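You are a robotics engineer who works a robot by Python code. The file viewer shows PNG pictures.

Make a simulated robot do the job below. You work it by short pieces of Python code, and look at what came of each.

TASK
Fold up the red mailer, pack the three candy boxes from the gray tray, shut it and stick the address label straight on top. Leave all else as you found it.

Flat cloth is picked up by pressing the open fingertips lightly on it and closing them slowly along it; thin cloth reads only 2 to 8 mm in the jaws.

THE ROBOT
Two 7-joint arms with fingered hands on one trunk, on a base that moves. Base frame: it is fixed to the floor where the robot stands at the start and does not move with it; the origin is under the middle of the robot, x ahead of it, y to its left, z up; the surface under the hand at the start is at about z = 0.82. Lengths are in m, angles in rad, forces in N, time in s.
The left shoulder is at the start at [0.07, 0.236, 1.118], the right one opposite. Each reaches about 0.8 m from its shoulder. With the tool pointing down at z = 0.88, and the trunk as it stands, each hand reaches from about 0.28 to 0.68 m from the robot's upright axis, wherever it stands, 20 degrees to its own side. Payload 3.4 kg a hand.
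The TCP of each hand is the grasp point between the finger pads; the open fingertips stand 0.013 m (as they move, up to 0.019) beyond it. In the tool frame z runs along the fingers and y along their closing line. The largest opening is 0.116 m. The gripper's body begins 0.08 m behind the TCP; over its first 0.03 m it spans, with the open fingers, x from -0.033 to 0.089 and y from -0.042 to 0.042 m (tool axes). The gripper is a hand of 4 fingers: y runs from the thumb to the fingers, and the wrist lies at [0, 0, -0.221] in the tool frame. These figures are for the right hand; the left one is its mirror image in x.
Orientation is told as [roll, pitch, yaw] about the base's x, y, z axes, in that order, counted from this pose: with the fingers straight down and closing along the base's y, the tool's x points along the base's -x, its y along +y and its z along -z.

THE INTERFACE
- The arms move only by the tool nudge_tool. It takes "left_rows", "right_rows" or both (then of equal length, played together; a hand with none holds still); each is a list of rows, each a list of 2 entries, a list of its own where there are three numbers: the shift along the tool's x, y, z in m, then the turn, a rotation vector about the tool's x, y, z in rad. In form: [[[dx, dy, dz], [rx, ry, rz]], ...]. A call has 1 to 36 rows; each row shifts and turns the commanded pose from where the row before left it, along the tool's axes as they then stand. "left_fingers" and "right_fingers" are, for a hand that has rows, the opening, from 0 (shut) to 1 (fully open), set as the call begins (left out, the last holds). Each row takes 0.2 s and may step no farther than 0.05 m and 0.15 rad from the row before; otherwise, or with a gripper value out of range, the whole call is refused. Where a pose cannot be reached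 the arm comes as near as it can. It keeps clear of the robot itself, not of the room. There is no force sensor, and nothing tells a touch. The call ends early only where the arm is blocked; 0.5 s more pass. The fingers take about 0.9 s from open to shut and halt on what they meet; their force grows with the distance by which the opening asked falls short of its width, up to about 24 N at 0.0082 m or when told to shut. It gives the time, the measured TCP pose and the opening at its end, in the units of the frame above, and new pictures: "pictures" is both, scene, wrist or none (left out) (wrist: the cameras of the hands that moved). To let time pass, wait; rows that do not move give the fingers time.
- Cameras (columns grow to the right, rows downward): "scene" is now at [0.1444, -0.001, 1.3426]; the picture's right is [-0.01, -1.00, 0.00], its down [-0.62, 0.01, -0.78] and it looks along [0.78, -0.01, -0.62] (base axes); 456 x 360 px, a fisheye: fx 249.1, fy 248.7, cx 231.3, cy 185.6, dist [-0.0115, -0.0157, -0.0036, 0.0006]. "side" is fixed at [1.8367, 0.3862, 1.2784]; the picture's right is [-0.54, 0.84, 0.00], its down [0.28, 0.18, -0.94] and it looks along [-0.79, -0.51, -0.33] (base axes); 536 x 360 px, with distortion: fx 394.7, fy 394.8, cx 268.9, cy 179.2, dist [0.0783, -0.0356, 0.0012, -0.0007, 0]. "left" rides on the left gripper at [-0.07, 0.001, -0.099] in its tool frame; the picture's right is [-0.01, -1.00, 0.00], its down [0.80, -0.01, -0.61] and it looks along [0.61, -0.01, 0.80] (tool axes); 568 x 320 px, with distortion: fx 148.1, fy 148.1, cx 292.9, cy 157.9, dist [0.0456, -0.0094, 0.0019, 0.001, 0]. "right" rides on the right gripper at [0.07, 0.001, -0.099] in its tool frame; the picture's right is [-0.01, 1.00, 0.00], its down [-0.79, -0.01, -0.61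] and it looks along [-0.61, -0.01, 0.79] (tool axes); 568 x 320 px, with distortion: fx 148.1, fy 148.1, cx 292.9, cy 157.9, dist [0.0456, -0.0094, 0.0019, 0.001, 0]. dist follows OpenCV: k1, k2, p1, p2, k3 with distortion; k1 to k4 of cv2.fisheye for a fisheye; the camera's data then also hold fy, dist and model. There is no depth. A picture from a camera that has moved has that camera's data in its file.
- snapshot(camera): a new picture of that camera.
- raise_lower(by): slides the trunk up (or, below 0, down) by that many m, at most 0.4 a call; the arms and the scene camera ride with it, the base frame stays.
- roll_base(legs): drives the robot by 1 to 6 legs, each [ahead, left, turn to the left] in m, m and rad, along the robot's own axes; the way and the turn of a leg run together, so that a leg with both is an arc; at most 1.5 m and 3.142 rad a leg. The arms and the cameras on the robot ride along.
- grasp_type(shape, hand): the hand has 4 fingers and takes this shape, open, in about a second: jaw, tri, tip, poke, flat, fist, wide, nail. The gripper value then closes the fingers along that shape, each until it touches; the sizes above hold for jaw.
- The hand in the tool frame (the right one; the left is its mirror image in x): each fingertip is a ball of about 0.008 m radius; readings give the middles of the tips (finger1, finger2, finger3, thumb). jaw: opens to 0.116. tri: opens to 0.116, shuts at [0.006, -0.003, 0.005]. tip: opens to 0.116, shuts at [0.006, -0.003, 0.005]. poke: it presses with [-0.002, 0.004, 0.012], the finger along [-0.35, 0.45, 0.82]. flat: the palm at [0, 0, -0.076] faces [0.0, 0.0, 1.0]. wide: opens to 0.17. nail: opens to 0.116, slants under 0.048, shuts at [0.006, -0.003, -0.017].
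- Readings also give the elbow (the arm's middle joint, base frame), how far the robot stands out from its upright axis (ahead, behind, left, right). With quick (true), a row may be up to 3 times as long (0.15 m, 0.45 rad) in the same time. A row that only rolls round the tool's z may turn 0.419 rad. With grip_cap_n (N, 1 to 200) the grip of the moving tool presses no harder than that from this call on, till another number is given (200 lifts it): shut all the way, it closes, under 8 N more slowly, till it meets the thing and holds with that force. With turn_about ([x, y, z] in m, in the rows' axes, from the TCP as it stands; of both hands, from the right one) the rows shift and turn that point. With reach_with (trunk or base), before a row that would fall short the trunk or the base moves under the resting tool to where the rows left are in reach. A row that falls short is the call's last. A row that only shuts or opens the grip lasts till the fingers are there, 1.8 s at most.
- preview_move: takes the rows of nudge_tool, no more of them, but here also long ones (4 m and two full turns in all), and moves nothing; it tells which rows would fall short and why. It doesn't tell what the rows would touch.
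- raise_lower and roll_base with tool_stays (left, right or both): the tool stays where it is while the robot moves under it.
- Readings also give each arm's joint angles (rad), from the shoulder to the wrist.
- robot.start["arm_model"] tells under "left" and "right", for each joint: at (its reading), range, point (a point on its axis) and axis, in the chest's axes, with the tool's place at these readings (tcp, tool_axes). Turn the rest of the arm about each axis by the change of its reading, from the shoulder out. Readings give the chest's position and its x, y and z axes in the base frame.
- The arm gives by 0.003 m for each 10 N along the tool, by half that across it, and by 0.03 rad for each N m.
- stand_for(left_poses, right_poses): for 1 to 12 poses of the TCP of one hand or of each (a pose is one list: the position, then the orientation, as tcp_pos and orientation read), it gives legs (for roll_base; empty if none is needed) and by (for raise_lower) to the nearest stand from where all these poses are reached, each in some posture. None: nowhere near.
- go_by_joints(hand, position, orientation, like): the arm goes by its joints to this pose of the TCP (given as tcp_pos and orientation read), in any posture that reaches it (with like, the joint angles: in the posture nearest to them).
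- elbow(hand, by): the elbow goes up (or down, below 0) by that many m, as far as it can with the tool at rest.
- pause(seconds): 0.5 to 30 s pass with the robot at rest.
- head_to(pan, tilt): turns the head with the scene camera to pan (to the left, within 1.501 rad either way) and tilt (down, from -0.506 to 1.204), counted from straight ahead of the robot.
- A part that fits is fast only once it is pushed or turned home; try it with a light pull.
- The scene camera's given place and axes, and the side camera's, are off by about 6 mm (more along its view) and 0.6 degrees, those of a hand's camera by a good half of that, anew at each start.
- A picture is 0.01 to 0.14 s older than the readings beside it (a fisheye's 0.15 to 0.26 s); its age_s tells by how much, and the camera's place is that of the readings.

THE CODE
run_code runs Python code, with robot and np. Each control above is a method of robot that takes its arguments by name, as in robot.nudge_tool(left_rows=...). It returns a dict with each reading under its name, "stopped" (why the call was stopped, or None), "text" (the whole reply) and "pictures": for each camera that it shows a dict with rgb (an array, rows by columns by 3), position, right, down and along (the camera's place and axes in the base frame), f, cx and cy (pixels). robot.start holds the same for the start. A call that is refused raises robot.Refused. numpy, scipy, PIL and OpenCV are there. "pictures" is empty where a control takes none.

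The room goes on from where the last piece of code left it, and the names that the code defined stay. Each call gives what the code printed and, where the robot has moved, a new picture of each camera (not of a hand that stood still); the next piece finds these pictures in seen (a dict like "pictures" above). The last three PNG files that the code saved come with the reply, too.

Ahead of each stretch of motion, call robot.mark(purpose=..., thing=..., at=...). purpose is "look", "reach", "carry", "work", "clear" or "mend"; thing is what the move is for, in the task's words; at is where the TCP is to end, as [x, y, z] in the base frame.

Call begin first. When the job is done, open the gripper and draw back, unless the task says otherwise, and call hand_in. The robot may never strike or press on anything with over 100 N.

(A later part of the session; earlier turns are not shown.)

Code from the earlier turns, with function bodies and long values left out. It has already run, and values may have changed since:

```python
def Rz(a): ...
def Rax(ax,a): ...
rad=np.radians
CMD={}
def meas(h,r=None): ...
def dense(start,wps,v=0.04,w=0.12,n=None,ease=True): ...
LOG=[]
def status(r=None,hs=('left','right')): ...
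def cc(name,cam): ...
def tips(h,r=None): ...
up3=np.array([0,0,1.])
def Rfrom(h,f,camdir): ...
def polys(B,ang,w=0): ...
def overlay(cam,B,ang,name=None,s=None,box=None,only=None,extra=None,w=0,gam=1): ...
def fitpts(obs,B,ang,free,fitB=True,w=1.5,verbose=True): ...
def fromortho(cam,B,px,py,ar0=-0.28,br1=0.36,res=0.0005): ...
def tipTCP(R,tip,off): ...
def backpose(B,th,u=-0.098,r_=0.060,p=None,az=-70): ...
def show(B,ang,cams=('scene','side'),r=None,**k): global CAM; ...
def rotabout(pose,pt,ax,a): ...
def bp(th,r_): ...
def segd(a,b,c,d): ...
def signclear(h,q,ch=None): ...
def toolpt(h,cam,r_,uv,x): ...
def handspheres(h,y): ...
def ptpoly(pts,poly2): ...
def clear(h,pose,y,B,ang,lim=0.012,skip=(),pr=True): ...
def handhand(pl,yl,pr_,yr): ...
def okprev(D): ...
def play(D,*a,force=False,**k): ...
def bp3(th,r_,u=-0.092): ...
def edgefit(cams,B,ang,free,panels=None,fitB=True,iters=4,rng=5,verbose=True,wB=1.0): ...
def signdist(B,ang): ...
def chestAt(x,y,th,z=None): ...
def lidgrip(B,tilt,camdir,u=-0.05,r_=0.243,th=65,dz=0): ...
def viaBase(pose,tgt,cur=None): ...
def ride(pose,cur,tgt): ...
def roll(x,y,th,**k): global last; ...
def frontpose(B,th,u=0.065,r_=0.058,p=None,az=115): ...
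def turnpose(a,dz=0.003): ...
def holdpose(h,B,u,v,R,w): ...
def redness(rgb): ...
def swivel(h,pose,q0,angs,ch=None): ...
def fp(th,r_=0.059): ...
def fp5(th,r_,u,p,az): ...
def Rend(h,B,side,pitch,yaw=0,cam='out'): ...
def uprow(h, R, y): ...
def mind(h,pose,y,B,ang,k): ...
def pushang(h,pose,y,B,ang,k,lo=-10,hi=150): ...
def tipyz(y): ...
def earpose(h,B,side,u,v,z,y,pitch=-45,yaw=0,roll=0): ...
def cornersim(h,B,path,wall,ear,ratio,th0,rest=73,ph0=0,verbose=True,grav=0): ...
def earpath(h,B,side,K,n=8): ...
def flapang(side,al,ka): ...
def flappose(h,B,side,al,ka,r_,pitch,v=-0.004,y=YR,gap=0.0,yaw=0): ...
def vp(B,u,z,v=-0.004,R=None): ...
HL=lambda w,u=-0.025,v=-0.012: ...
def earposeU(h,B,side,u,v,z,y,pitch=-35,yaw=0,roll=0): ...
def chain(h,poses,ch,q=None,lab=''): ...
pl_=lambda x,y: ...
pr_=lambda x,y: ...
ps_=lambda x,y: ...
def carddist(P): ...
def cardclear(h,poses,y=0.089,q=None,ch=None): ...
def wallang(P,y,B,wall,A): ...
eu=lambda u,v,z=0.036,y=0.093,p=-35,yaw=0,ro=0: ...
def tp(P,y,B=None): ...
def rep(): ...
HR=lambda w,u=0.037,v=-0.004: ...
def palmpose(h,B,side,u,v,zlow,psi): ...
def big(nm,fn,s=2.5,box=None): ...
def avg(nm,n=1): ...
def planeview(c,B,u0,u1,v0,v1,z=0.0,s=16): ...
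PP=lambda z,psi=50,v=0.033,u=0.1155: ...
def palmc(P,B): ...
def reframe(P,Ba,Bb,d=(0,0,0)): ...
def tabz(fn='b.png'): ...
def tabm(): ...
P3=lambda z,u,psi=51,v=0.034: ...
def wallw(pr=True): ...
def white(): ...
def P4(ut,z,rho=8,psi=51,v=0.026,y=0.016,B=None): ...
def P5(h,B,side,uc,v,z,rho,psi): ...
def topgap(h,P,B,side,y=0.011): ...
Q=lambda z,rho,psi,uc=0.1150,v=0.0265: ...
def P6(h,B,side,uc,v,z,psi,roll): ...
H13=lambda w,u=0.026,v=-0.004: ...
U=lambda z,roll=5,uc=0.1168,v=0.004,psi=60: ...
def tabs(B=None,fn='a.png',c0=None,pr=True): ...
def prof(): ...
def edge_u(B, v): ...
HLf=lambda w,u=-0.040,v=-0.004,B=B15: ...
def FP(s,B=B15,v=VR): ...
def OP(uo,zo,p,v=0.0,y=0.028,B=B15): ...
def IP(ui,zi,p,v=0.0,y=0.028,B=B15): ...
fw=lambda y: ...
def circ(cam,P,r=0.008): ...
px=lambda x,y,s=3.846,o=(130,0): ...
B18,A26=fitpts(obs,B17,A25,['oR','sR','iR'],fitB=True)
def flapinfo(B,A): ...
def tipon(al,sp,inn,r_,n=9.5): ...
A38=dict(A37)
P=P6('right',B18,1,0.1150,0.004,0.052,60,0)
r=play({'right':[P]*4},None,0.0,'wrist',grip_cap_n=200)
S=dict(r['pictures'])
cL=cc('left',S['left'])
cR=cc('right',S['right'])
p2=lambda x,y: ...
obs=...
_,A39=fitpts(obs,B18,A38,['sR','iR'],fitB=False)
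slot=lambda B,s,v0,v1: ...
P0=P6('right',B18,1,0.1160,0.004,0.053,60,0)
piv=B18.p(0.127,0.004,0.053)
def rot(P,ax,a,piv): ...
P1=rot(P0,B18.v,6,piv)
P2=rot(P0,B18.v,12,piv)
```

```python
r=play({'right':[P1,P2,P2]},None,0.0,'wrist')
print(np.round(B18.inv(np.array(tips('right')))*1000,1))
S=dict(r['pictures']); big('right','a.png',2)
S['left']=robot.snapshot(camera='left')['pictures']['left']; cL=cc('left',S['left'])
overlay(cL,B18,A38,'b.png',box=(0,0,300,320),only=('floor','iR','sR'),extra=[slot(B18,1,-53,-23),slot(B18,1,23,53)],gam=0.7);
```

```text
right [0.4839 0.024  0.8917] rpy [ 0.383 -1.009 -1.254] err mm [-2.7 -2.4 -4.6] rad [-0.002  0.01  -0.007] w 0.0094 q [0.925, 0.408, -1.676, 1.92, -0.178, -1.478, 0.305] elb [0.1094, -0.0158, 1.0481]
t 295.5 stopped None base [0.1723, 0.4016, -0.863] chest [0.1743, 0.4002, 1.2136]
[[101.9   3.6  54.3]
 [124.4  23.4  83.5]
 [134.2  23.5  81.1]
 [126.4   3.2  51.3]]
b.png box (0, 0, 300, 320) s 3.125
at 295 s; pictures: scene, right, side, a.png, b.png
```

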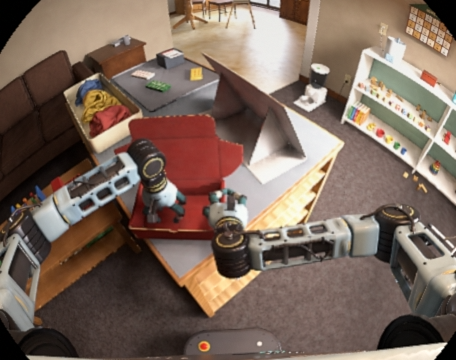

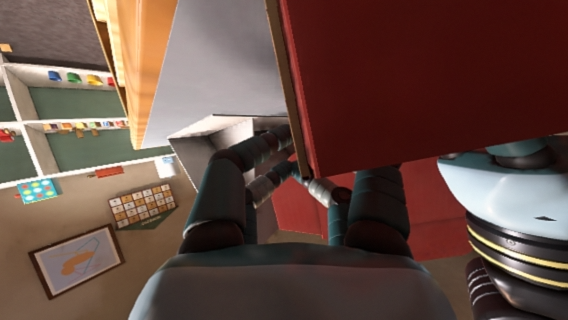

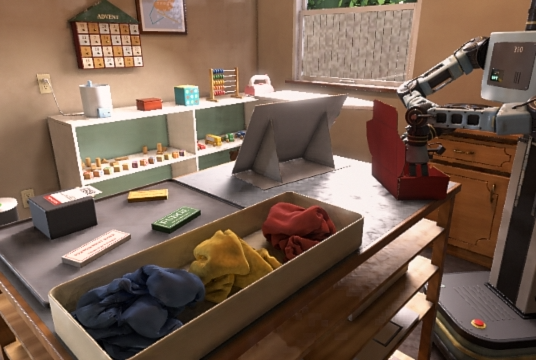

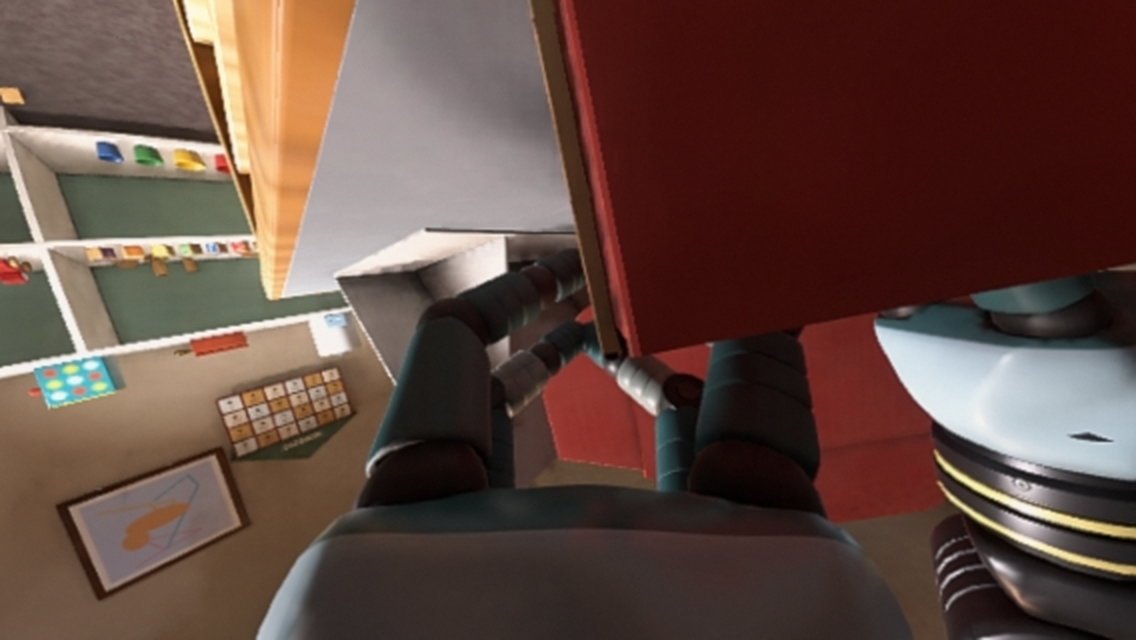

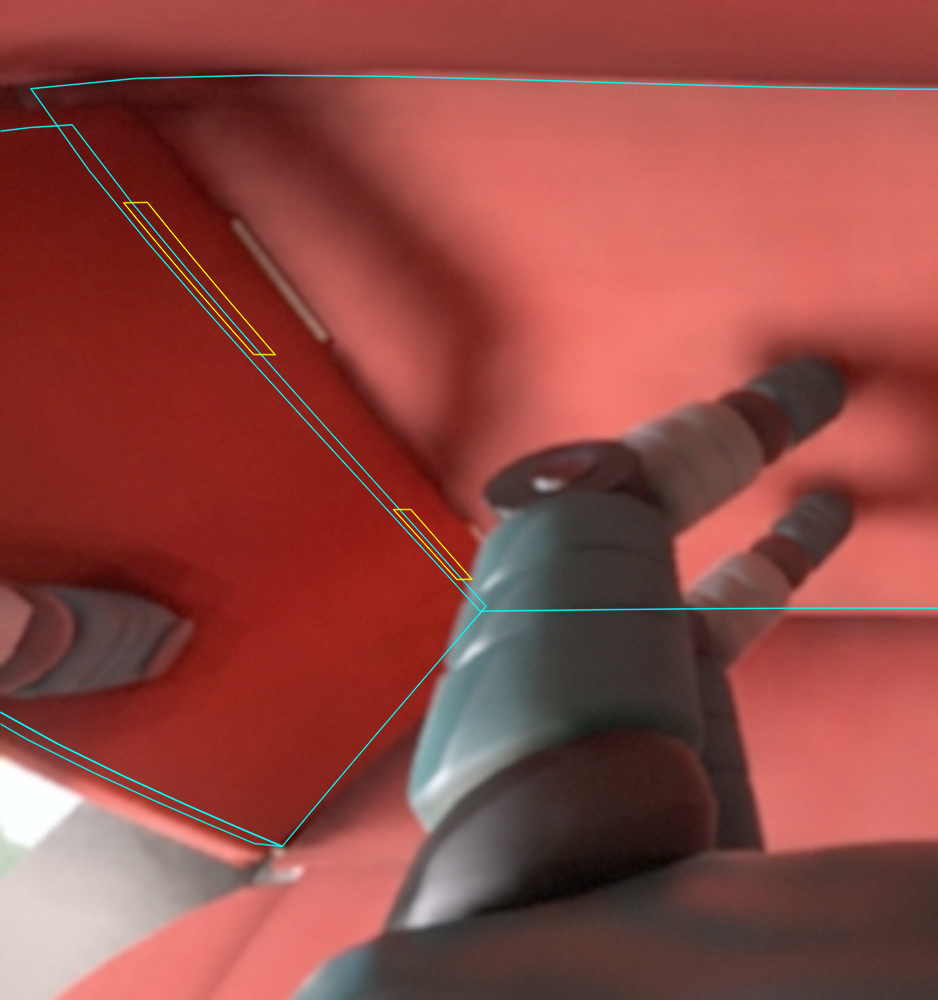

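```python
print(r['right_fingertips'], r['left_fingertips']); status()
p3=lambda x,y:(x/3.125,y/3.125)
# earlier picture with the right slots bare (left hand unmoved)
old=[l for l in LOG[-14:] if l.get('pictures') and 'left' in l['pictures']]
print(len(old))
big('left','a.png',5,(0,0,230,200))
obs=[(cL,'floor',(112.8,-53,1.5),(75/2,126/2)),(cL,'floor',(112.8,-23,1.5),(157/2,223/2)),(cL,'floor',(112.8,23,1.5),(252/2,328/2)),(cL,'floor',(112.8,53,1.5),(290/2,372/2)),
     (cL,'floor',(-112.8,-53,1.5),(836/2,136/2)),(cL,'floor',(-112.8,-23,1.5),(792/2,228/2)),(cL,'floor',(-20,69.9,1.5),(560/2,394/2))]
BL,_=fitpts(obs[:6],B18,A39,[],fitB=True); print(B18.inv(BL.c)*1000)
obs=[(cL,'iR',(261,-65.5,-1.5),p3(140,108)),(cL,'iR',(194.6,68.5,-1.5),p3(255,865)),(cL,'iR',(263.5,-50,-1.5),p3(234,220)),(cL,'iR',(263.5,-26,-1.5),p3(327,340)),(cL,'iR',(263.5,26,-1.5),p3(473,528))]
_,A40=fitpts(obs,BL,A39,['sR','iR'],fitB=False)
flapinfo(BL,A40)
```

```text
[[0.0194, 0.0184, 0.0024], [-0.0193, 0.0024, 0.003], [-0.019, -0.0077, 0.0033], [0.0178, -0.0062, 0.0013]] [[-0.0182, 0.0236, 0.0041], [0.0188, 0.0253, 0.004], [0.0191, -0.0265, 0.0041], [-0.0179, -0.0278, 0.0038]]
left [0.603  0.1305 0.837 ] rpy [-0.003  0.007  2.219] err mm [-1.5  0.6  6.8] rad [ 0.001 -0.003 -0.004] w 0.0397 q [0.983, 0.618, -1.267, 1.574, 1.093, -1.508, -0.728] elb [0.6314, 0.4369, 1.0857]
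right [0.4839 0.024  0.8917] rpy [ 0.383 -1.009 -1.254] err mm [-2.7 -2.4 -4.6] rad [-0.002  0.01  -0.007] w 0.0094 q [0.925, 0.408, -1.676, 1.92, -0.178, -1.478, 0.305] elb [0.1094, -0.0158, 1.0481]
t 295.5 stopped None base [0.1723, 0.4016, -0.863] chest [0.1743, 0.4002, 1.2136]
0
c [0.5731 0.1071 0.8235] a -142.62 {} res [[0.8, -0.1], [1.5, 0.4], [-1.0, -2.1], [0.3, -1.6], [-0.7, -1.3], [-1.2, 0.8]]
[ 2.23156828 -0.6390253   0.        ]
c [0.5731 0.1071 0.8235] a -142.62 {'sR': np.float64(64.9), 'iR': np.float64(94.7)} res [[-2.2, 2.1], [0.9, -1.9], [-0.5, -0.2], [1.7, 2.4], [0.5, -0.3]]
[[119.1, 0.0, 66.9], [112.7, 0.0, 69.9], [89.6, 0.0, 7.7]]
[99.7  4.4 54.3] r 19.2 n 6.7
[122.1  24.2  83.5] r -16.1 n -4.1
[131.9  24.3  81.1] r -17.2 n -14.2
[124.2   4.   51.3] r 13.5 n -17.3
at 295 s; pictures: a.png
```

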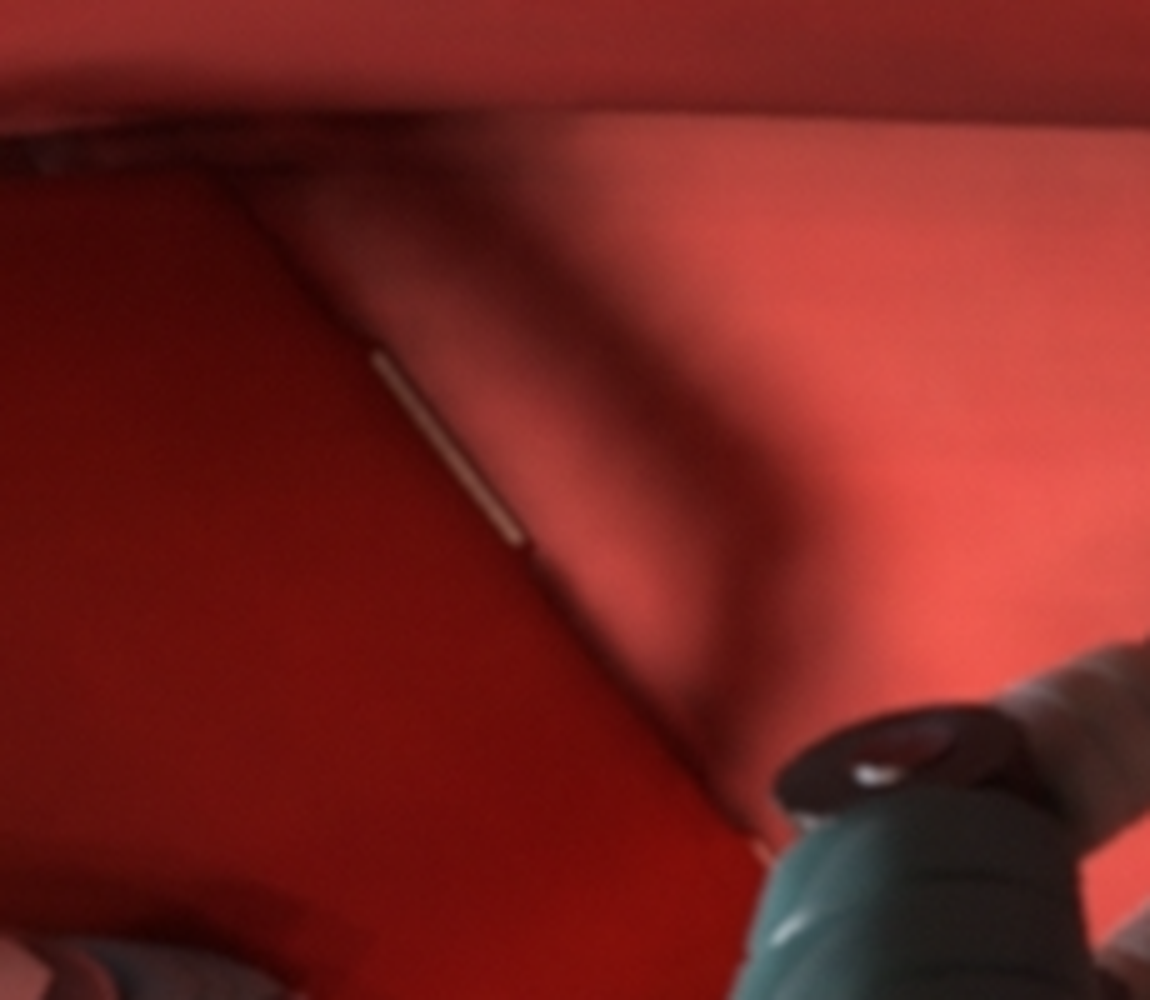

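```python
Q=lambda z,uc=0.1135,ro=3:P6('right',B18,1,uc,0.004,z,60,ro)
print(B18.inv(Q(0.05)[0]+Q(0.05)[1]@np.array([-0.019,0,0.003]))*1000)
D={'right':[P1,Q(0.053),Q(0.049),Q(0.045),Q(0.041),Q(0.041)]}
robot.mark(purpose='work',thing='red mailer: right tabs',at=[float(x) for x in D['right'][-1][0]])
r=play(D,None,0.0,'wrist')
print(np.round(B18.inv(np.array(tips('right')))*1000,1))
S=dict(r['pictures']); big('right','a.png',2)
S['left']=robot.snapshot(camera='left')['pictures']['left']; cL=cc('left',S['left'])
A41=dict(A38); A41.update(sR=90,iR=90)
overlay(cL,BL,A41,'b.png',box=(0,0,300,320),only=('floor','iR','sR'),extra=[slot(BL,1,-53,-23),slot(BL,1,23,53)],gam=0.7);
```

```text
[115.48876634  22.97396116  82.86386475]
right [0.4874 0.0273 0.8897] rpy [ 0.111 -1.048 -1.045] err mm [-3.6 -2.4  7.3] rad [ 0.003 -0.01  -0.006] w 0.0102 q [0.937, 0.312, -1.684, 1.841, -0.141, -1.585, 0.199] elb [0.1354, -0.0051, 1.048]
t 297.0 stopped None base [0.1723, 0.4015, -0.863] chest [0.172, 0.4017, 1.2137]
[[100.6   2.2  50.2]
 [117.7  22.9  81.6]
 [127.7  22.7  80.6]
 [124.7   3.5  49.4]]
b.png box (0, 0, 300, 320) s 3.125
at 297 s; pictures: scene, right, side, a.png, b.png
```

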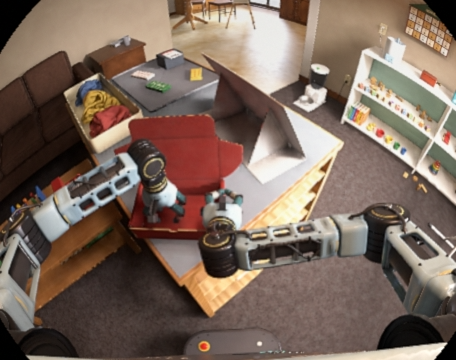

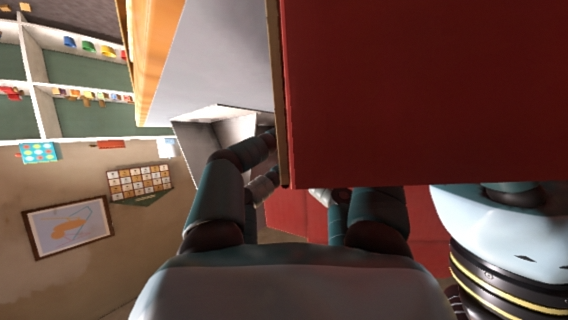

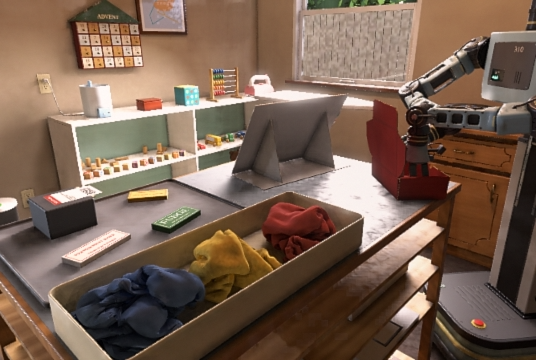

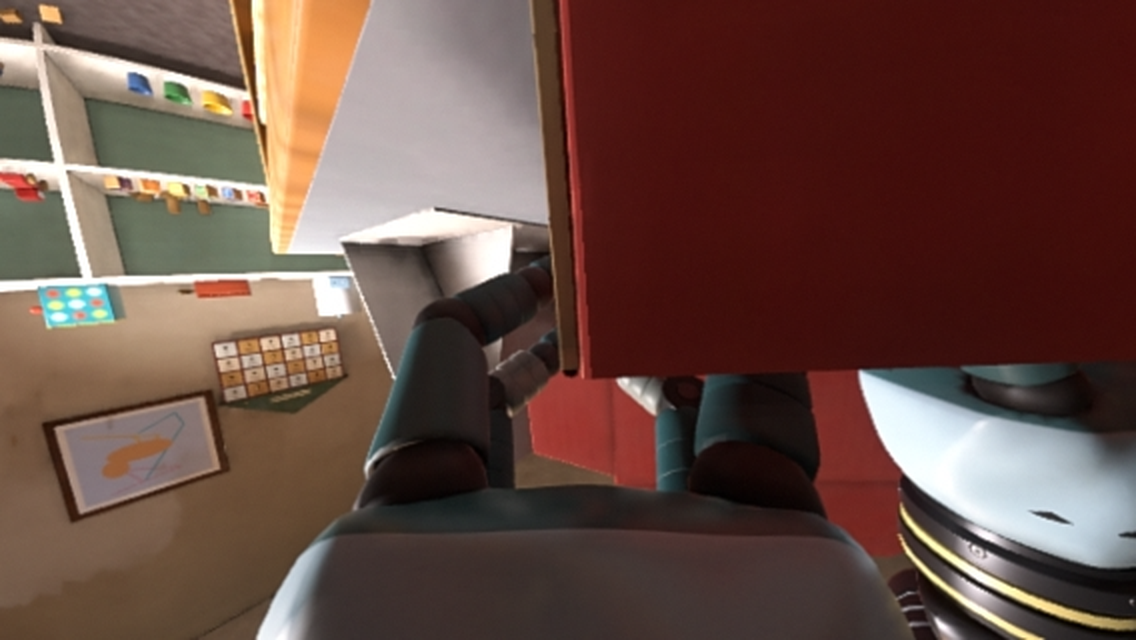

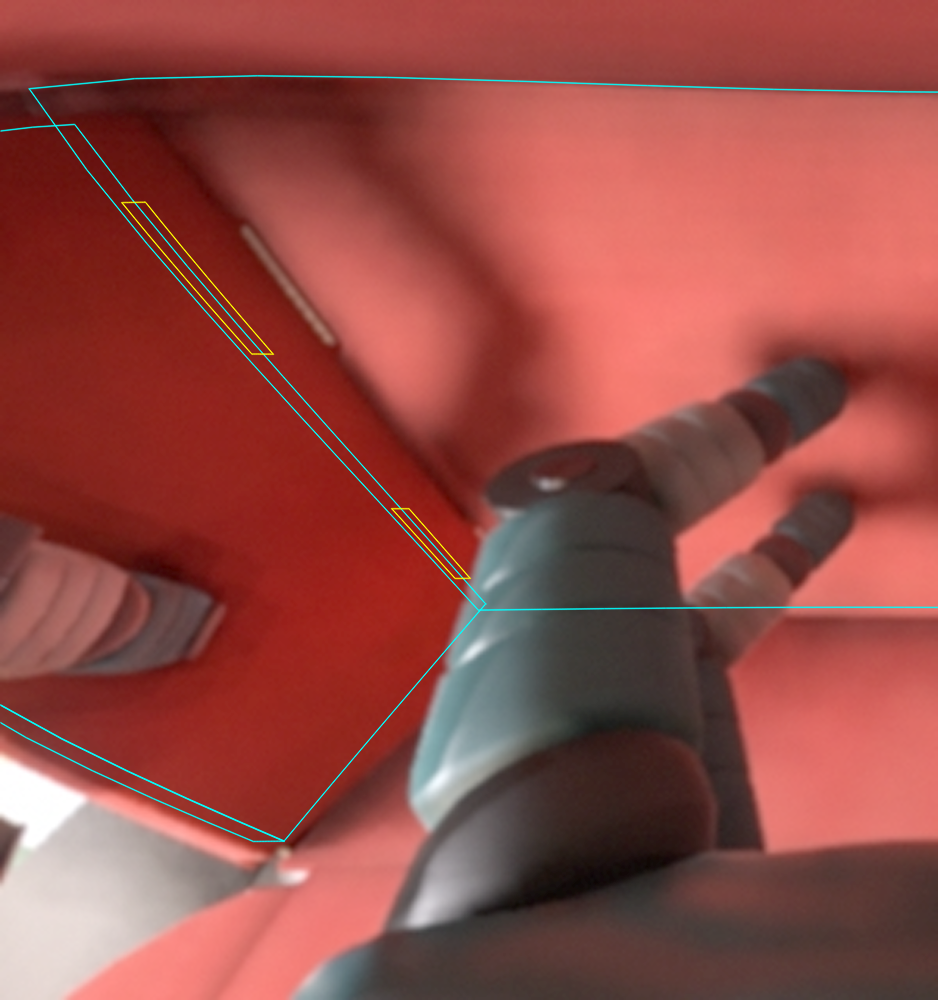

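```python
Q=lambda z,uc=0.1175,ro=12:P6('right',B18,1,uc,0.004,z,60,ro)
P=Q(0.05)
for t in ([0.019,0.018,0.002],[-0.019,0.0024,0.003],[-0.019,-0.0077,0.003],[0.018,-0.0064,0.002]): print(np.round(B18.inv(P[0]+P[1]@np.array(t))*1000,1))
clear('right',Q(0.044),0.012,B18,A39,skip=('sR','eFR','eBR'))
D={'right':[Q(0.051,0.1165,5),Q(0.053,0.1175,12),Q(0.048),Q(0.044),Q(0.040),Q(0.040)]}
r=play(D,None,0.0,'wrist',grip_cap_n=14)
print(np.round(B18.inv(np.array(tips('right')))*1000,1)); print(r['right_fingertips'])
S=dict(r['pictures']); big('right','a.png',2)
S['left']=robot.snapshot(camera='left')['pictures']['left']; cL=cc('left',S['left'])
overlay(cL,BL,A41,'b.png',box=(0,0,300,320),only=('floor','iR','sR'),extra=[slot(BL,1,-53,-23),slot(BL,1,23,53)],gam=0.7);
```

```text
[99.9  5.  53.7]
[123.1  22.8  82.6]
[132.9  21.8  80.8]
[124.    3.   50.2]
   right front: palm 9 | oR: tipc- 1, tipb+ 3, tipc+ 4, distc- 5 | iR: tipc+ -8, distc+ -6, tipb+ -2, distb+ 2
right [0.4819 0.0245 0.8879] rpy [ 0.363 -1.011 -1.333] err mm [-3.5 -1.1  6.8] rad [ 0.002 -0.009  0.001] w 0.009 q [0.906, 0.339, -1.662, 1.861, -0.169, -1.573, 0.333] elb [0.129, -0.0051, 1.0402]
t 298.5 stopped None base [0.1723, 0.4016, -0.863] chest [0.1722, 0.4016, 1.2133]
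[[101.9   4.   51.1]
 [126.2  22.3  80.1]
 [136.5  20.8  77.4]
 [127.3   2.8  47.5]]
[[0.0189, 0.0194, 0.0019], [-0.0198, 0.003, 0.0033], [-0.019, -0.0077, 0.0033], [0.0171, -0.0062, 0.0026]]
b.png box (0, 0, 300, 320) s 3.125
at 298 s; pictures: scene, right, side, a.png, b.png
```

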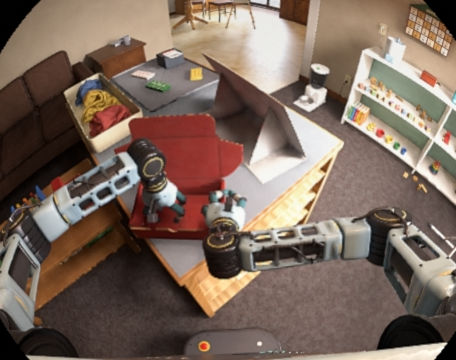

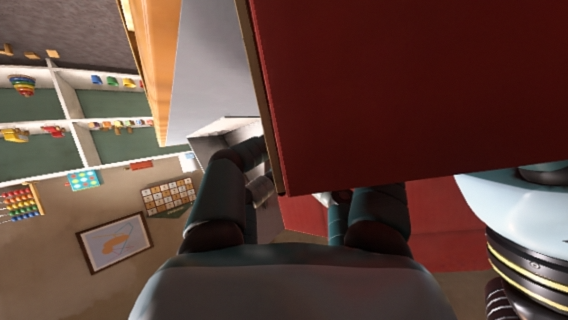

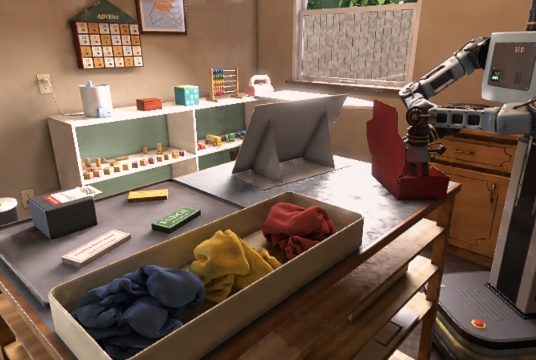

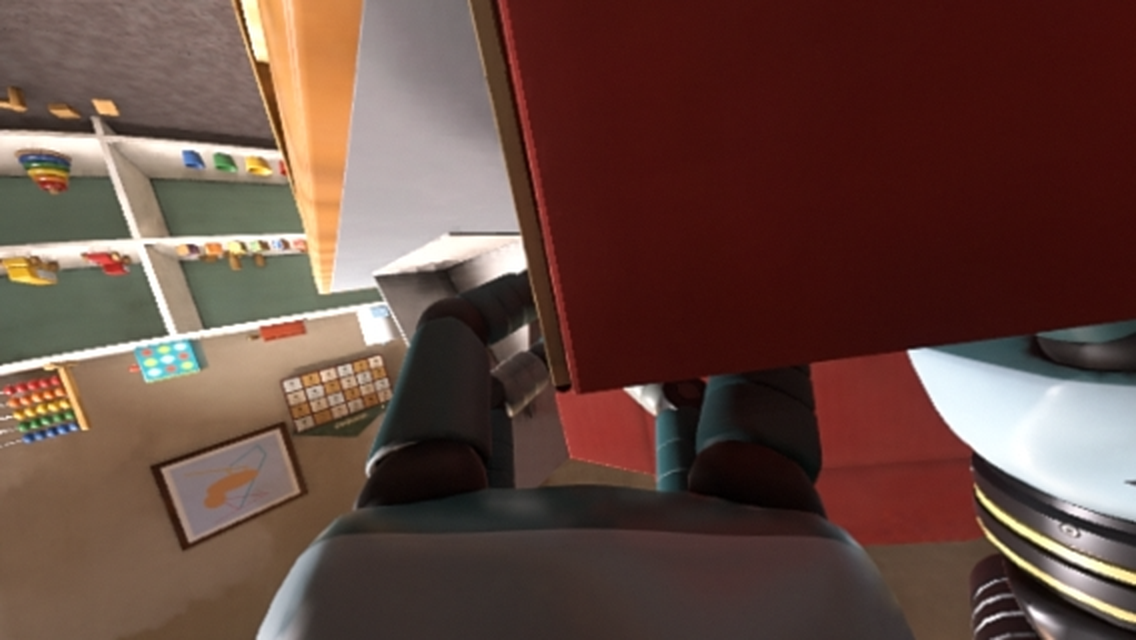

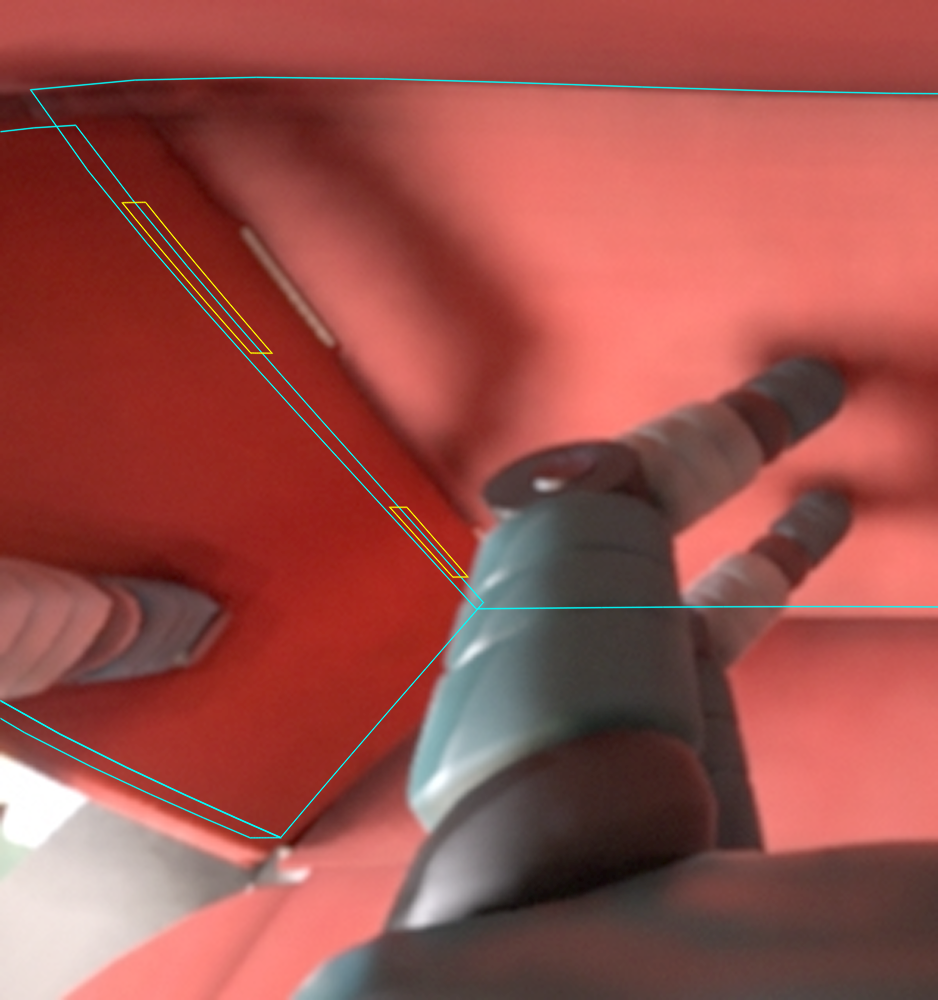

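```python
for ro in (-10,-14):
  P=Q(0.05,0.1185,ro)
  print(ro,[np.round(B18.inv(P[0]+P[1]@np.array(t))*1000,1).tolist() for t in r['right_fingertips']])
  clear('right',Q(0.044,0.1185,ro),0.012,B18,A39,skip=('sR','eFR','eBR'))
  print(handhand(CMD['left'],0.028,P,0.012))
cR=cc('right',S['right'])
obs=[(cR,'front',(115.6,-139.4,-1.5),(574/2,392/2)),(cR,'oR',(187.5,-72.5,-1.5),(552/2,386/2)),(cR,'front',(115.6,-90,-1.5),(515/2,80/2))]
overlay(cR,B18,A39,'a.png',box=(180,0,460,260),only=('floor','sR','oR','front'),gam=0.7);
```

```text
-10 [[99.4, 1.4, 47.7], [108.8, 23.1, 82.5], [119.5, 23.6, 83.4], [124.3, 5.1, 52.8]]
   right front: proxc+ 2, palm 4 | oR: tipc- 2, tipb- 3, tipc+ 3, distc- 6 | iR: distc+ -9, tipc+ -5, tipb- 3, tipb+ 4
(0.045, 'distc+', 'distc+')
-14 [[99.7, 0.7, 46.6], [106.2, 22.7, 81.8], [116.8, 23.6, 83.4], [124.1, 5.3, 53.1]]
   right front: proxc+ 0, palm 3 | oR: tipc- 2, tipb- 2, tipc+ 3, distc- 6 | iR: distc+ -10, tipc+ -5, tipb- 1, tipb+ 6
(0.045, 'distc+', 'distc+')
a.png box (180, 0, 460, 260) s 3.846
at 298 s; pictures: a.png
```

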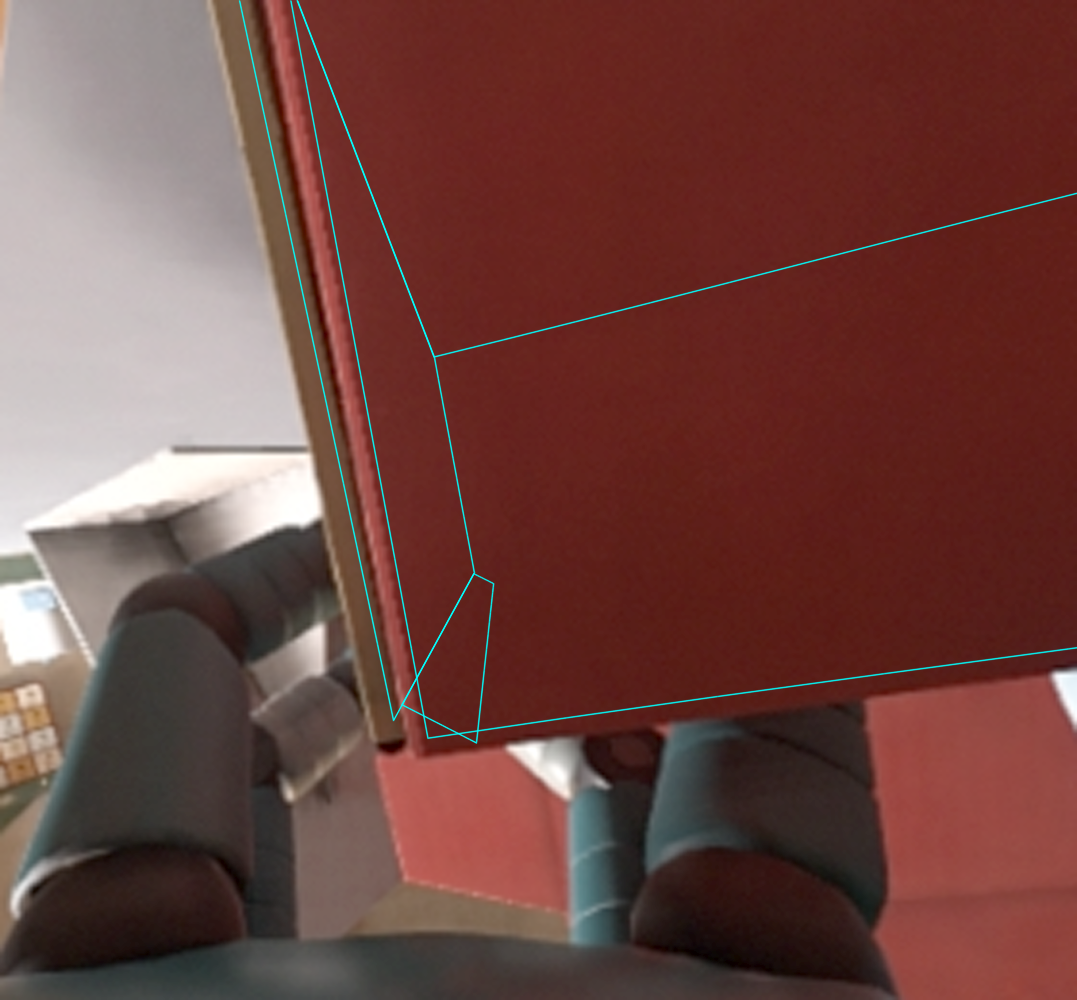

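```python
Q=lambda z,uc=0.1180,ro=-9,v=0.006:P6('right',B18,1,uc,v,z,60,ro)
D={'right':[Q(0.050,0.118,6,0.004),Q(0.052,0.118,-2),Q(0.051),Q(0.046),Q(0.042),Q(0.039),Q(0.039)]}
r=play(D,None,0.0,'wrist',grip_cap_n=14)
print(np.round(B18.inv(np.array(tips('right')))*1000,1)); print(r['right_fingertips'])
S=dict(r['pictures']); big('right','a.png',2)
S['left']=robot.snapshot(camera='left')['pictures']['left']; cL=cc('left',S['left'])
overlay(cL,BL,A41,'b.png',box=(0,0,300,320),only=('floor','iR','sR'),extra=[slot(BL,1,-53,-23),slot(BL,1,23,53)],gam=0.7);
```

```text
right [0.4896 0.0295 0.8879] rpy [-0.238 -1.032 -0.635] err mm [-2.1  1.6  7.6] rad [ 0.008 -0.013 -0.002] w 0.009 q [1.007, 0.3, -1.752, 1.836, -0.089, -1.583, 0.058] elb [0.1406, -0.011, 1.0615]
t 300.0 stopped None base [0.1723, 0.4016, -0.863] chest [0.1727, 0.4029, 1.2132]
[[ 99.2   1.1  44.9]
 [109.9  22.6  79.4]
 [122.   22.3  79.3]
 [125.    3.6  48.4]]
[[0.0189, 0.0194, 0.0019], [-0.0198, 0.003, 0.0033], [-0.0179, -0.0089, 0.003], [0.0183, -0.0067, 0.0022]]
b.png box (0, 0, 300, 320) s 3.125
at 300 s; pictures: scene, right, side, a.png, b.png
```

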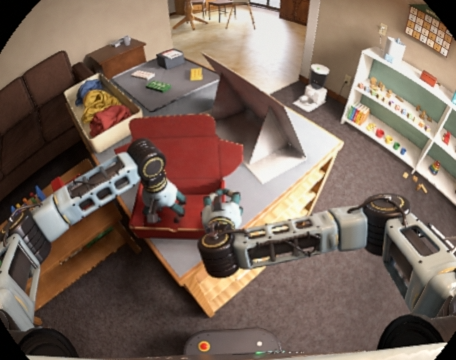

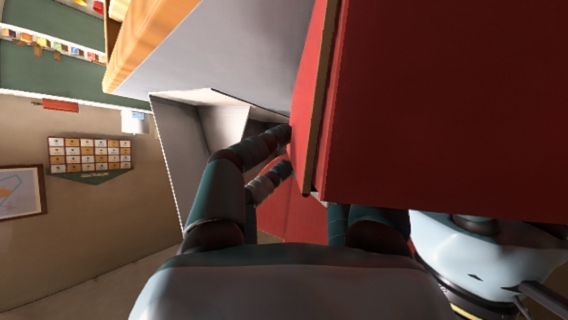

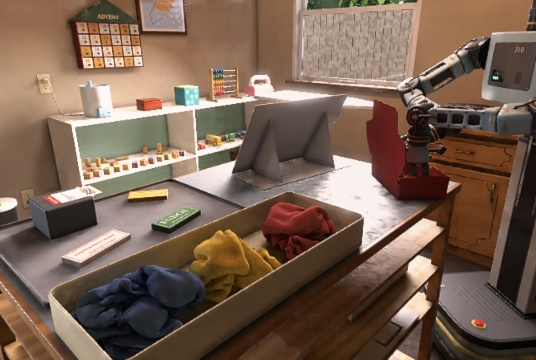

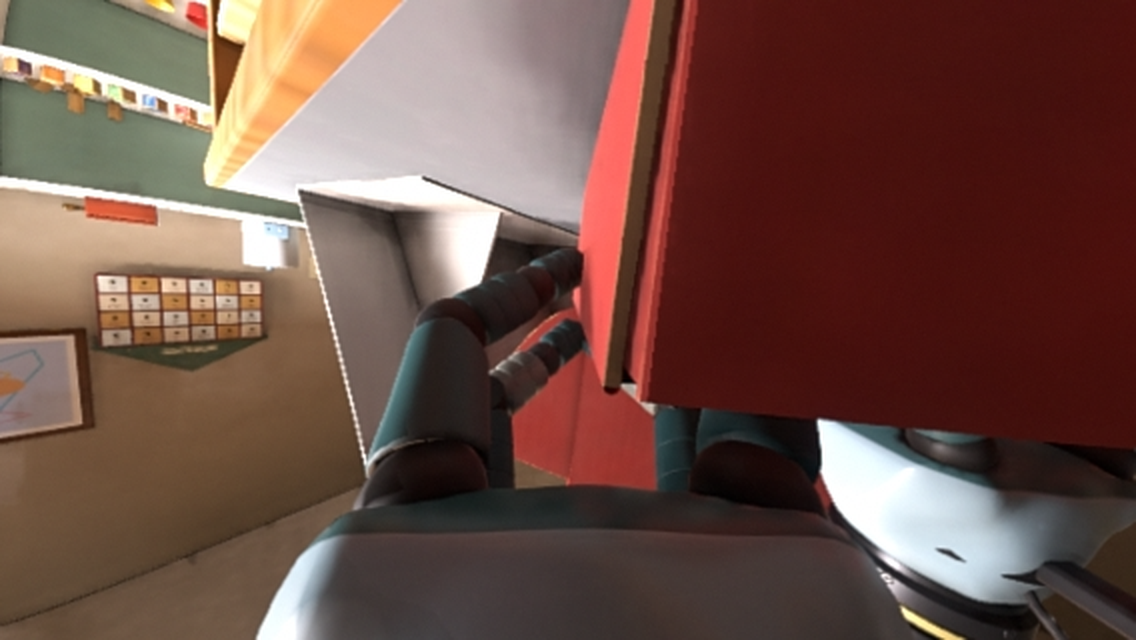

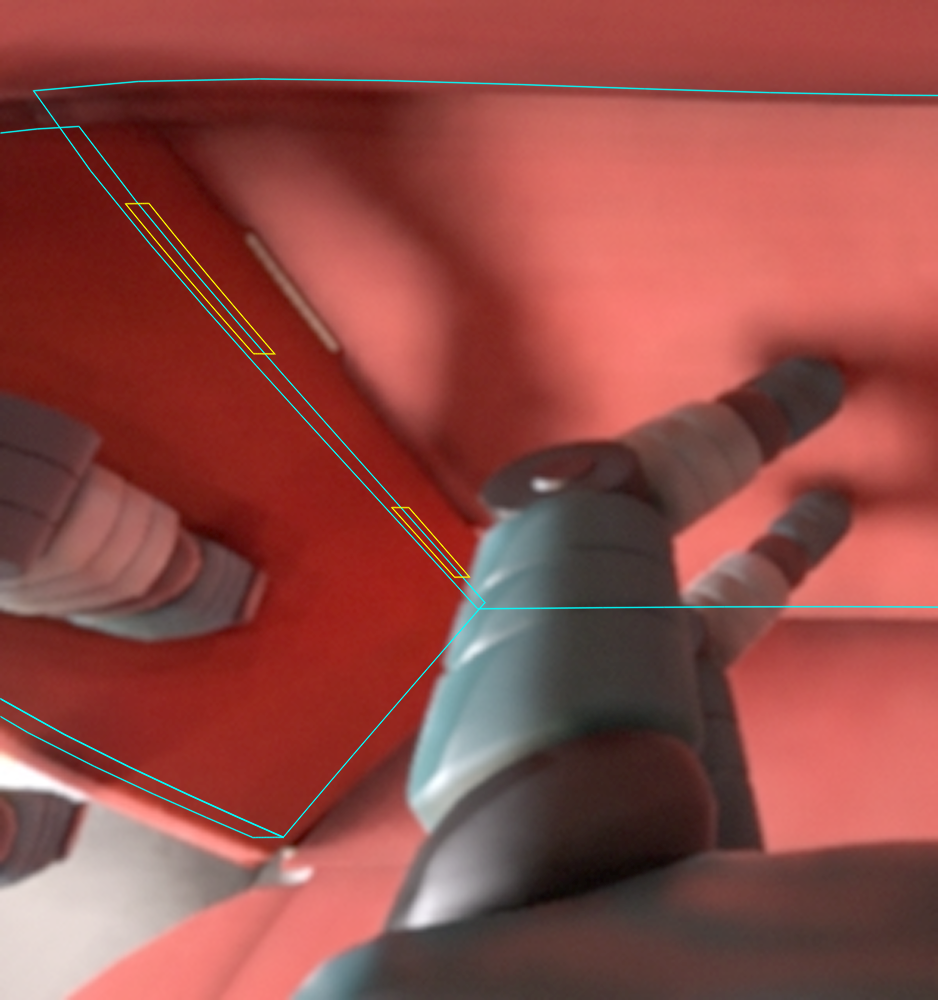

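```python
RL=Rfrom('left',-up3,-BL.v)
def LP(ut,v,z,y,B=BL): return (B.p((ut-1000*y)/1000,v/1000,z/1000)-RL[:,2]*tipyz(y),RL)
A42=dict(A38); A42.update(sR=75,iR=92)
PRf=Q(0.048)
def hh2(pl,yl,pr_):
    a=handspheres('left',yl); A=pl[0]+np.array([s[1] for s in a])@pl[1].T; ra=np.array([s[2] for s in a]); out=[]
    for yr,keep in ((0.0194,'c+'),(0.008,'')):
        b=[s for s in handspheres('right',yr) if (s[0].endswith('c+'))==(keep=='c+')]
        Bq=pr_[0]+np.array([s[1] for s in b])@pr_[1].T
        d=np.linalg.norm(A[:,None]-Bq[None],axis=2)-ra[:,None]-np.array([s[2] for s in b])[None]
        i,j=np.unravel_index(d.argmin(),d.shape); out.append((round(float(d.min())*1000),a[i][0],b[j][0]))
    return out
for y in (0.075,0.085,0.092):
  for v in (22,32):
    P=LP(104,v,11,y); print(y,v,round(tipyz(y),4),hh2(P,y,meas('right'))); clear('left',P,y,BL,A42,skip=('iR','eFR','eBR'))
```

```text
0.075 22 0.0005 [(-15, 'distc+', 'tipc+'), (-7, 'proxc+', 'distb+')]
   left floor: tipb+ 3, tipb- 3, tipc+ 3, tipc- 3 | oR: tipc+ 6, tipb+ 6, distb+ 7, distc+ 7 | sR: distc+ 11, distb+ 11 | table: tipb+ 6, tipb- 6, tipc+ 6, tipc- 6
0.075 32 0.0005 [(-7, 'distc+', 'tipc+'), (-4, 'proxc+', 'distb+')]
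   left floor: tipb+ 3, tipb- 3, tipc+ 3, tipc- 3 | oR: tipc+ 6, tipb+ 6, distb+ 7, distc+ 7 | sR: distb+ 11, distc+ 11 | table: tipb+ 6, tipb- 6, tipc+ 6, tipc- 6
0.085 22 -0.0059 [(-12, 'distc+', 'tipc+'), (0, 'proxc+', 'distb+')]
   left floor: tipb+ 3, tipb- 3, tipc+ 3, tipc- 3 | oR: tipb+ 6, tipc+ 6, distb+ 8, distc+ 8 | table: tipb+ 6, tipb- 6, tipc+ 6, tipc- 6
0.085 32 -0.0059 [(-6, 'distc+', 'tipc+'), (3, 'proxc+', 'distb+')]
   left floor: tipb+ 3, tipb- 3, tipc+ 3, tipc- 3 | tuck: wrist 12 | oR: tipb+ 6, tipc+ 6, distc+ 8, distb+ 8 | table: tipb+ 6, tipb- 6, tipc+ 6, tipc- 6
0.092 22 -0.0114 [(-10, 'distc+', 'distc+'), (6, 'proxc+', 'distb+')]
   left floor: tipb+ 3, tipb- 3, tipc+ 3, tipc- 3 | oR: tipb+ 6, tipc+ 6, distc+ 8, distb+ 8 | table: tipb+ 6, tipb- 6, tipc+ 6, tipc- 6
0.092 32 -0.0114 [(-4, 'distc+', 'tipc+'), (8, 'proxc+', 'distb+')]
   left floor: tipb+ 3, tipb- 3, tipc+ 3, tipc- 3 | lid: wrist 12 | tuck: wrist 11 | oR: tipc+ 6, tipb+ 6, distc+ 8, distb+ 8 | table: tipb+ 6, tipb- 6, tipc+ 6, tipc- 6
at 300 s; pictures: none, as the robot has not moved
```

```python
def LP2(ut,v,z,y,pit,yaw,til,B=BL):
    R=Rz(rad(yaw))@Rax(B.u,rad(til))@Rax(B.v,rad(-pit))@RL
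    tp=[R@np.array([sx*0.019,y,tipyz(y)]) for sx in (-1,1)]
    ub=max(t@B.u for t in tp); zb=min(t[2] for t in tp); vb=np.mean([t@B.v for t in tp])
    return (B.p(ut/1000-ub,v/1000-vb,z/1000-zb),R)
res=[]
for y in (0.06,0.075,0.09):
  for pit in (-20,-10,0,6):
    for yaw in (-20,-10,0,10):
      for til in (0,8):
        for v in (30,35,40):
            P=LP2(104,v,11,y,pit,yaw,til); h_=min(x[0] for x in hh2(P,y,meas('right')))
            if h_<3: continue
            o=clear('left',P,y,BL,A42,skip=('iR','eFR','eBR','oR','table'),pr=False)
            w_=min([d for (k,n),d in o.items() if k!='floor']+[12]); f_=min([d for (k,n),d in o.items() if k=='floor']+[12])
            res.append((min(h_,w_*2),h_,w_,f_,y,pit,yaw,til,v))
res.sort(reverse=True)
for x in [x for x in res if x[3]>0][:14]: print(x)
```

```text
(-24.6, 3, -12.3, 3.0, 0.075, 0, -20, 8, 35)
(-25.2, 4, -12.6, 3.0, 0.09, -10, -10, 0, 40)
(-25.4, 3, -12.7, 3.0, 0.09, -10, -20, 8, 35)
(-26.0, 6, -13.0, 3.0, 0.09, -10, -20, 8, 40)
(-26.0, 3, -13.0, 3.0, 0.09, 0, -10, 0, 35)
(-26.4, 5, -13.2, 3.0, 0.09, 0, -10, 8, 40)
(-26.4, 5, -13.2, 3.0, 0.09, 0, -20, 8, 30)
(-26.6, 7, -13.3, 3.0, 0.09, 0, -10, 0, 40)
(-26.6, 4, -13.3, 3.0, 0.075, 0, -10, 0, 40)
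(-26.8, 6, -13.4, 3.0, 0.075, 0, -20, 8, 40)
(-31.8, 8, -15.9, 3.0, 0.09, 0, -20, 8, 35)
(-32.2, 8, -16.1, 3.0, 0.09, -10, -20, 0, 40)
(-32.4, 14, -16.2, 3.0, 0.09, 6, -20, 8, 40)
(-32.6, 4, -16.3, 3.0, 0.09, -10, -20, 0, 35)
at 300 s; pictures: none, as the robot has not moved
```

```python
for a in [(35,0.075,0,-20,8),(40,0.09,0,-10,0),(30,0.09,0,10,0),(32,0.092,0,0,0)]:
    P=LP2(104,a[0],11,*a[1:]); print(a,hh2(P,a[1],meas('right'))); clear('left',P,a[1],BL,A42,skip=('iR','eFR','eBR','oR','table'))
P=LP2(104,32,11,0.092,0,0,0)
for s in handspheres('left',0.092):
    if s[0].endswith('c+'): print(s[0],np.round(BL.inv(P[0]+P[1]@s[1])*1000),s[2])
P=meas('right')
for s in handspheres('right',0.0194):
    if s[0].endswith('c+'): print(s[0],np.round(BL.inv(P[0]+P[1]@s[1])*1000),s[2])
```

```text
(35, 0.075, 0, -20, 8) [(3, 'distc+', 'tipc+'), (8, 'proxc+', 'distb+')]
   left floor: tipc+ 3, tipc- 3, tipb+ 8, distc+ 10 | back: tipc- -5, distc- -4, proxb- -1, distb- 3 | lid: proxb- -12, palm -8, distb- 3, neck 6 | sR: distb+ 11
(40, 0.09, 0, -10, 0) [(7, 'distc+', 'tipc+'), (14, 'proxc+', 'distb+')]
   left floor: tipb+ 3, tipc+ 3, tipc- 3, distc+ 9 | back: proxb- -8, distb- -3, proxb+ 0, distb+ 3 | lid: proxb- -13, palm -13, wrist -10, neck -7 | tuck: wrist -12, neck 10
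(30, 0.09, 0, 10, 0) [(-8, 'distc+', 'tipc+'), (4, 'proxc+', 'distb+')]
   left floor: tipb+ 3, tipb- 3, tipc+ 3, tipc- 3
(32, 0.092, 0, 0, 0) [(-4, 'distc+', 'tipc+'), (8, 'proxc+', 'distb+')]
   left floor: tipb+ 3, tipb- 3, tipc+ 3, tipc- 3 | lid: wrist 12 | tuck: wrist 11
tipc+ [104.  13.  11.] 0.008
distc+ [101.  13.  18.] 0.008375
distc+ [98. 13. 24.] 0.008729166666666666
distc+ [94. 13. 30.] 0.009083333333333334
distc+ [91. 13. 37.] 0.0094375
distc+ [88. 13. 43.] 0.009791666666666667
distc+ [85. 13. 50.] 0.010145833333333333
distc+ [82. 13. 56.] 0.0105
proxc+ [76. 13. 60.] 0.012
proxc+ [69. 13. 66.] 0.012
proxc+ [61. 13. 71.] 0.012
proxc+ [54. 13. 76.] 0.012
proxc+ [47. 13. 81.] 0.012
proxc+ [40. 13. 87.] 0.012
tipc+ [97.  3. 44.] 0.008
distc+ [93. -3. 47.] 0.008375
distc+ [89. -8. 49.] 0.008729166666666666
distc+ [ 85. -14.  52.] 0.009083333333333334
distc+ [ 81. -19.  54.] 0.0094375
distc+ [ 78. -25.  57.] 0.009791666666666667
distc+ [ 74. -30.  59.] 0.010145833333333333
distc+ [ 70. -35.  62.] 0.0105
proxc+ [ 73. -42.  66.] 0.012
proxc+ [ 76. -48.  70.] 0.012
proxc+ [ 79. -55.  75.] 0.012
proxc+ [ 83. -62.  79.] 0.012
proxc+ [ 86. -69.  84.] 0.012
proxc+ [ 89. -76.  88.] 0.012
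at 300 s; pictures: none, as the robot has not moved
```

```python
PR1=Q(0.051,0.118,-9,0.002); PR1m=(PR1[0]+np.array([-0.001,0,-0.0025]),PR1[1])
res=[]
for y in (0.088,0.093):
  for pit in (0,2,4):
    for yaw in (-4,0,4,8):
      for til in (0,4):
        for v in (33,36,39):
            P=LP2(103,v,9.5,y,pit,yaw,til); h_=min(x[0] for x in hh2(P,y,PR1m))
            if h_<0: continue
            o=clear('left',P,y,BL,A42,skip=('iR','eFR','eBR','oR','table'),pr=False)
            w_=min([d for (k,n),d in o.items() if k!='floor']+[12]); f_=min([d for (k,n),d in o.items() if k=='floor']+[12])
            res.append((min(h_,w_*2),h_,w_,f_,y,pit,yaw,til,v,round(max(BL.inv(P[0]+P[1]@np.array([s*0.019,y,tipyz(y)]))[2] for s in (-1,1))*1000)))
res.sort(reverse=True)
for x in [x for x in res if x[3]>0][:12]: print(x)
```

```text
(5, 5, 3.7, 1.5, 0.093, 0, 0, 0, 39, 9)
(4, 4, 5.0, 1.5, 0.093, 0, 4, 0, 39, 9)
(4, 4, 4.1, 1.5, 0.088, 0, 0, 0, 39, 10)
(3, 3, 5.3, 1.5, 0.093, 0, 0, 4, 39, 12)
(3, 3, 5.2, 1.5, 0.093, 0, 8, 0, 39, 9)
(3, 3, 5.0, 1.5, 0.088, 0, 4, 0, 39, 10)
(2, 2, 6.7, 1.5, 0.093, 0, 0, 0, 36, 9)
(2, 2, 5.3, 1.5, 0.093, 0, 4, 4, 39, 12)
(2, 2, 5.3, 1.5, 0.088, 0, 0, 4, 39, 12)
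(2, 2, 5.2, 1.5, 0.088, 0, 8, 0, 39, 10)
(1, 1, 8.3, 1.5, 0.093, 0, 0, 4, 36, 12)
(1, 1, 8.0, 1.5, 0.093, 0, 4, 0, 36, 9)
at 300 s; pictures: none, as the robot has not moved
```

```python
Pa=LP(-4+55,38,14,0.055)
pl=CMD['left']
DL=[(pl[0]+up3*0.010,pl[1])]; DL+=dense(DL[0],[Pa],v=0.022,w=0.1)
PR1=Q(0.050,0.118,-9,0.003)
DR=[Q(0.045),PR1]+[PR1]*(len(DL)-2)
print(len(DL)); clear('left',Pa,0.055,BL,A42)
robot.mark(purpose='reach',thing='red mailer: right inner wall',at=[float(x) for x in Pa[0]])
r=play({'left':DL,'right':DR},fw(0.055),None,'wrist')
print(np.round(B18.inv(np.array(tips('right')))*1000,1))
S=dict(r['pictures']); cL=cc('left',S['left'])
overlay(cL,BL,A41,'b.png',box=(0,0,568,320),only=('floor','iR','sR','iL'),extra=[slot(BL,1,-53,-23),slot(BL,1,23,53)],gam=0.7);
```

```text
5
   left floor: tipb+ 6, tipb- 6, tipc+ 6, tipc- 6 | back: tipb+ 6, tipb- 6, distb- 7, distb+ 7 | lid: proxb+ 8, proxb- 8, distb- 10, distb+ 10 | tuck: wrist 7 | table: tipb+ 9, tipb- 9, tipc+ 9, tipc- 9
left [0.5982 0.0823 0.8407] rpy [-1.000e-03  1.000e-03  2.223e+00] err mm [-1.2  2.9 -1.8] rad [-0.    -0.001 -0.   ] w 0.0936 q [1.045, 0.436, -1.267, 1.356, 1.093, -1.527, -0.766] elb [0.6146, 0.3861, 1.0858]
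right [0.489  0.0285 0.889 ] rpy [-0.246 -1.026 -0.627] err mm [-0.9 -1.8 -2.3] rad [ 0.008 -0.005 -0.001] w 0.0091 q [1.007, 0.302, -1.751, 1.855, -0.084, -1.602, 0.049] elb [0.1436, -0.0114, 1.062]
t 301.4 stopped None base [0.1724, 0.4016, -0.863] chest [0.1762, 0.4006, 1.2128]
[[ 99.1   1.8  45. ]
 [110.9  23.1  80.4]
 [123.   22.8  80.4]
 [126.2   4.   49.6]]
b.png box (0, 0, 568, 320) s 2.641
at 301 s; pictures: scene, left, side, b.png
```

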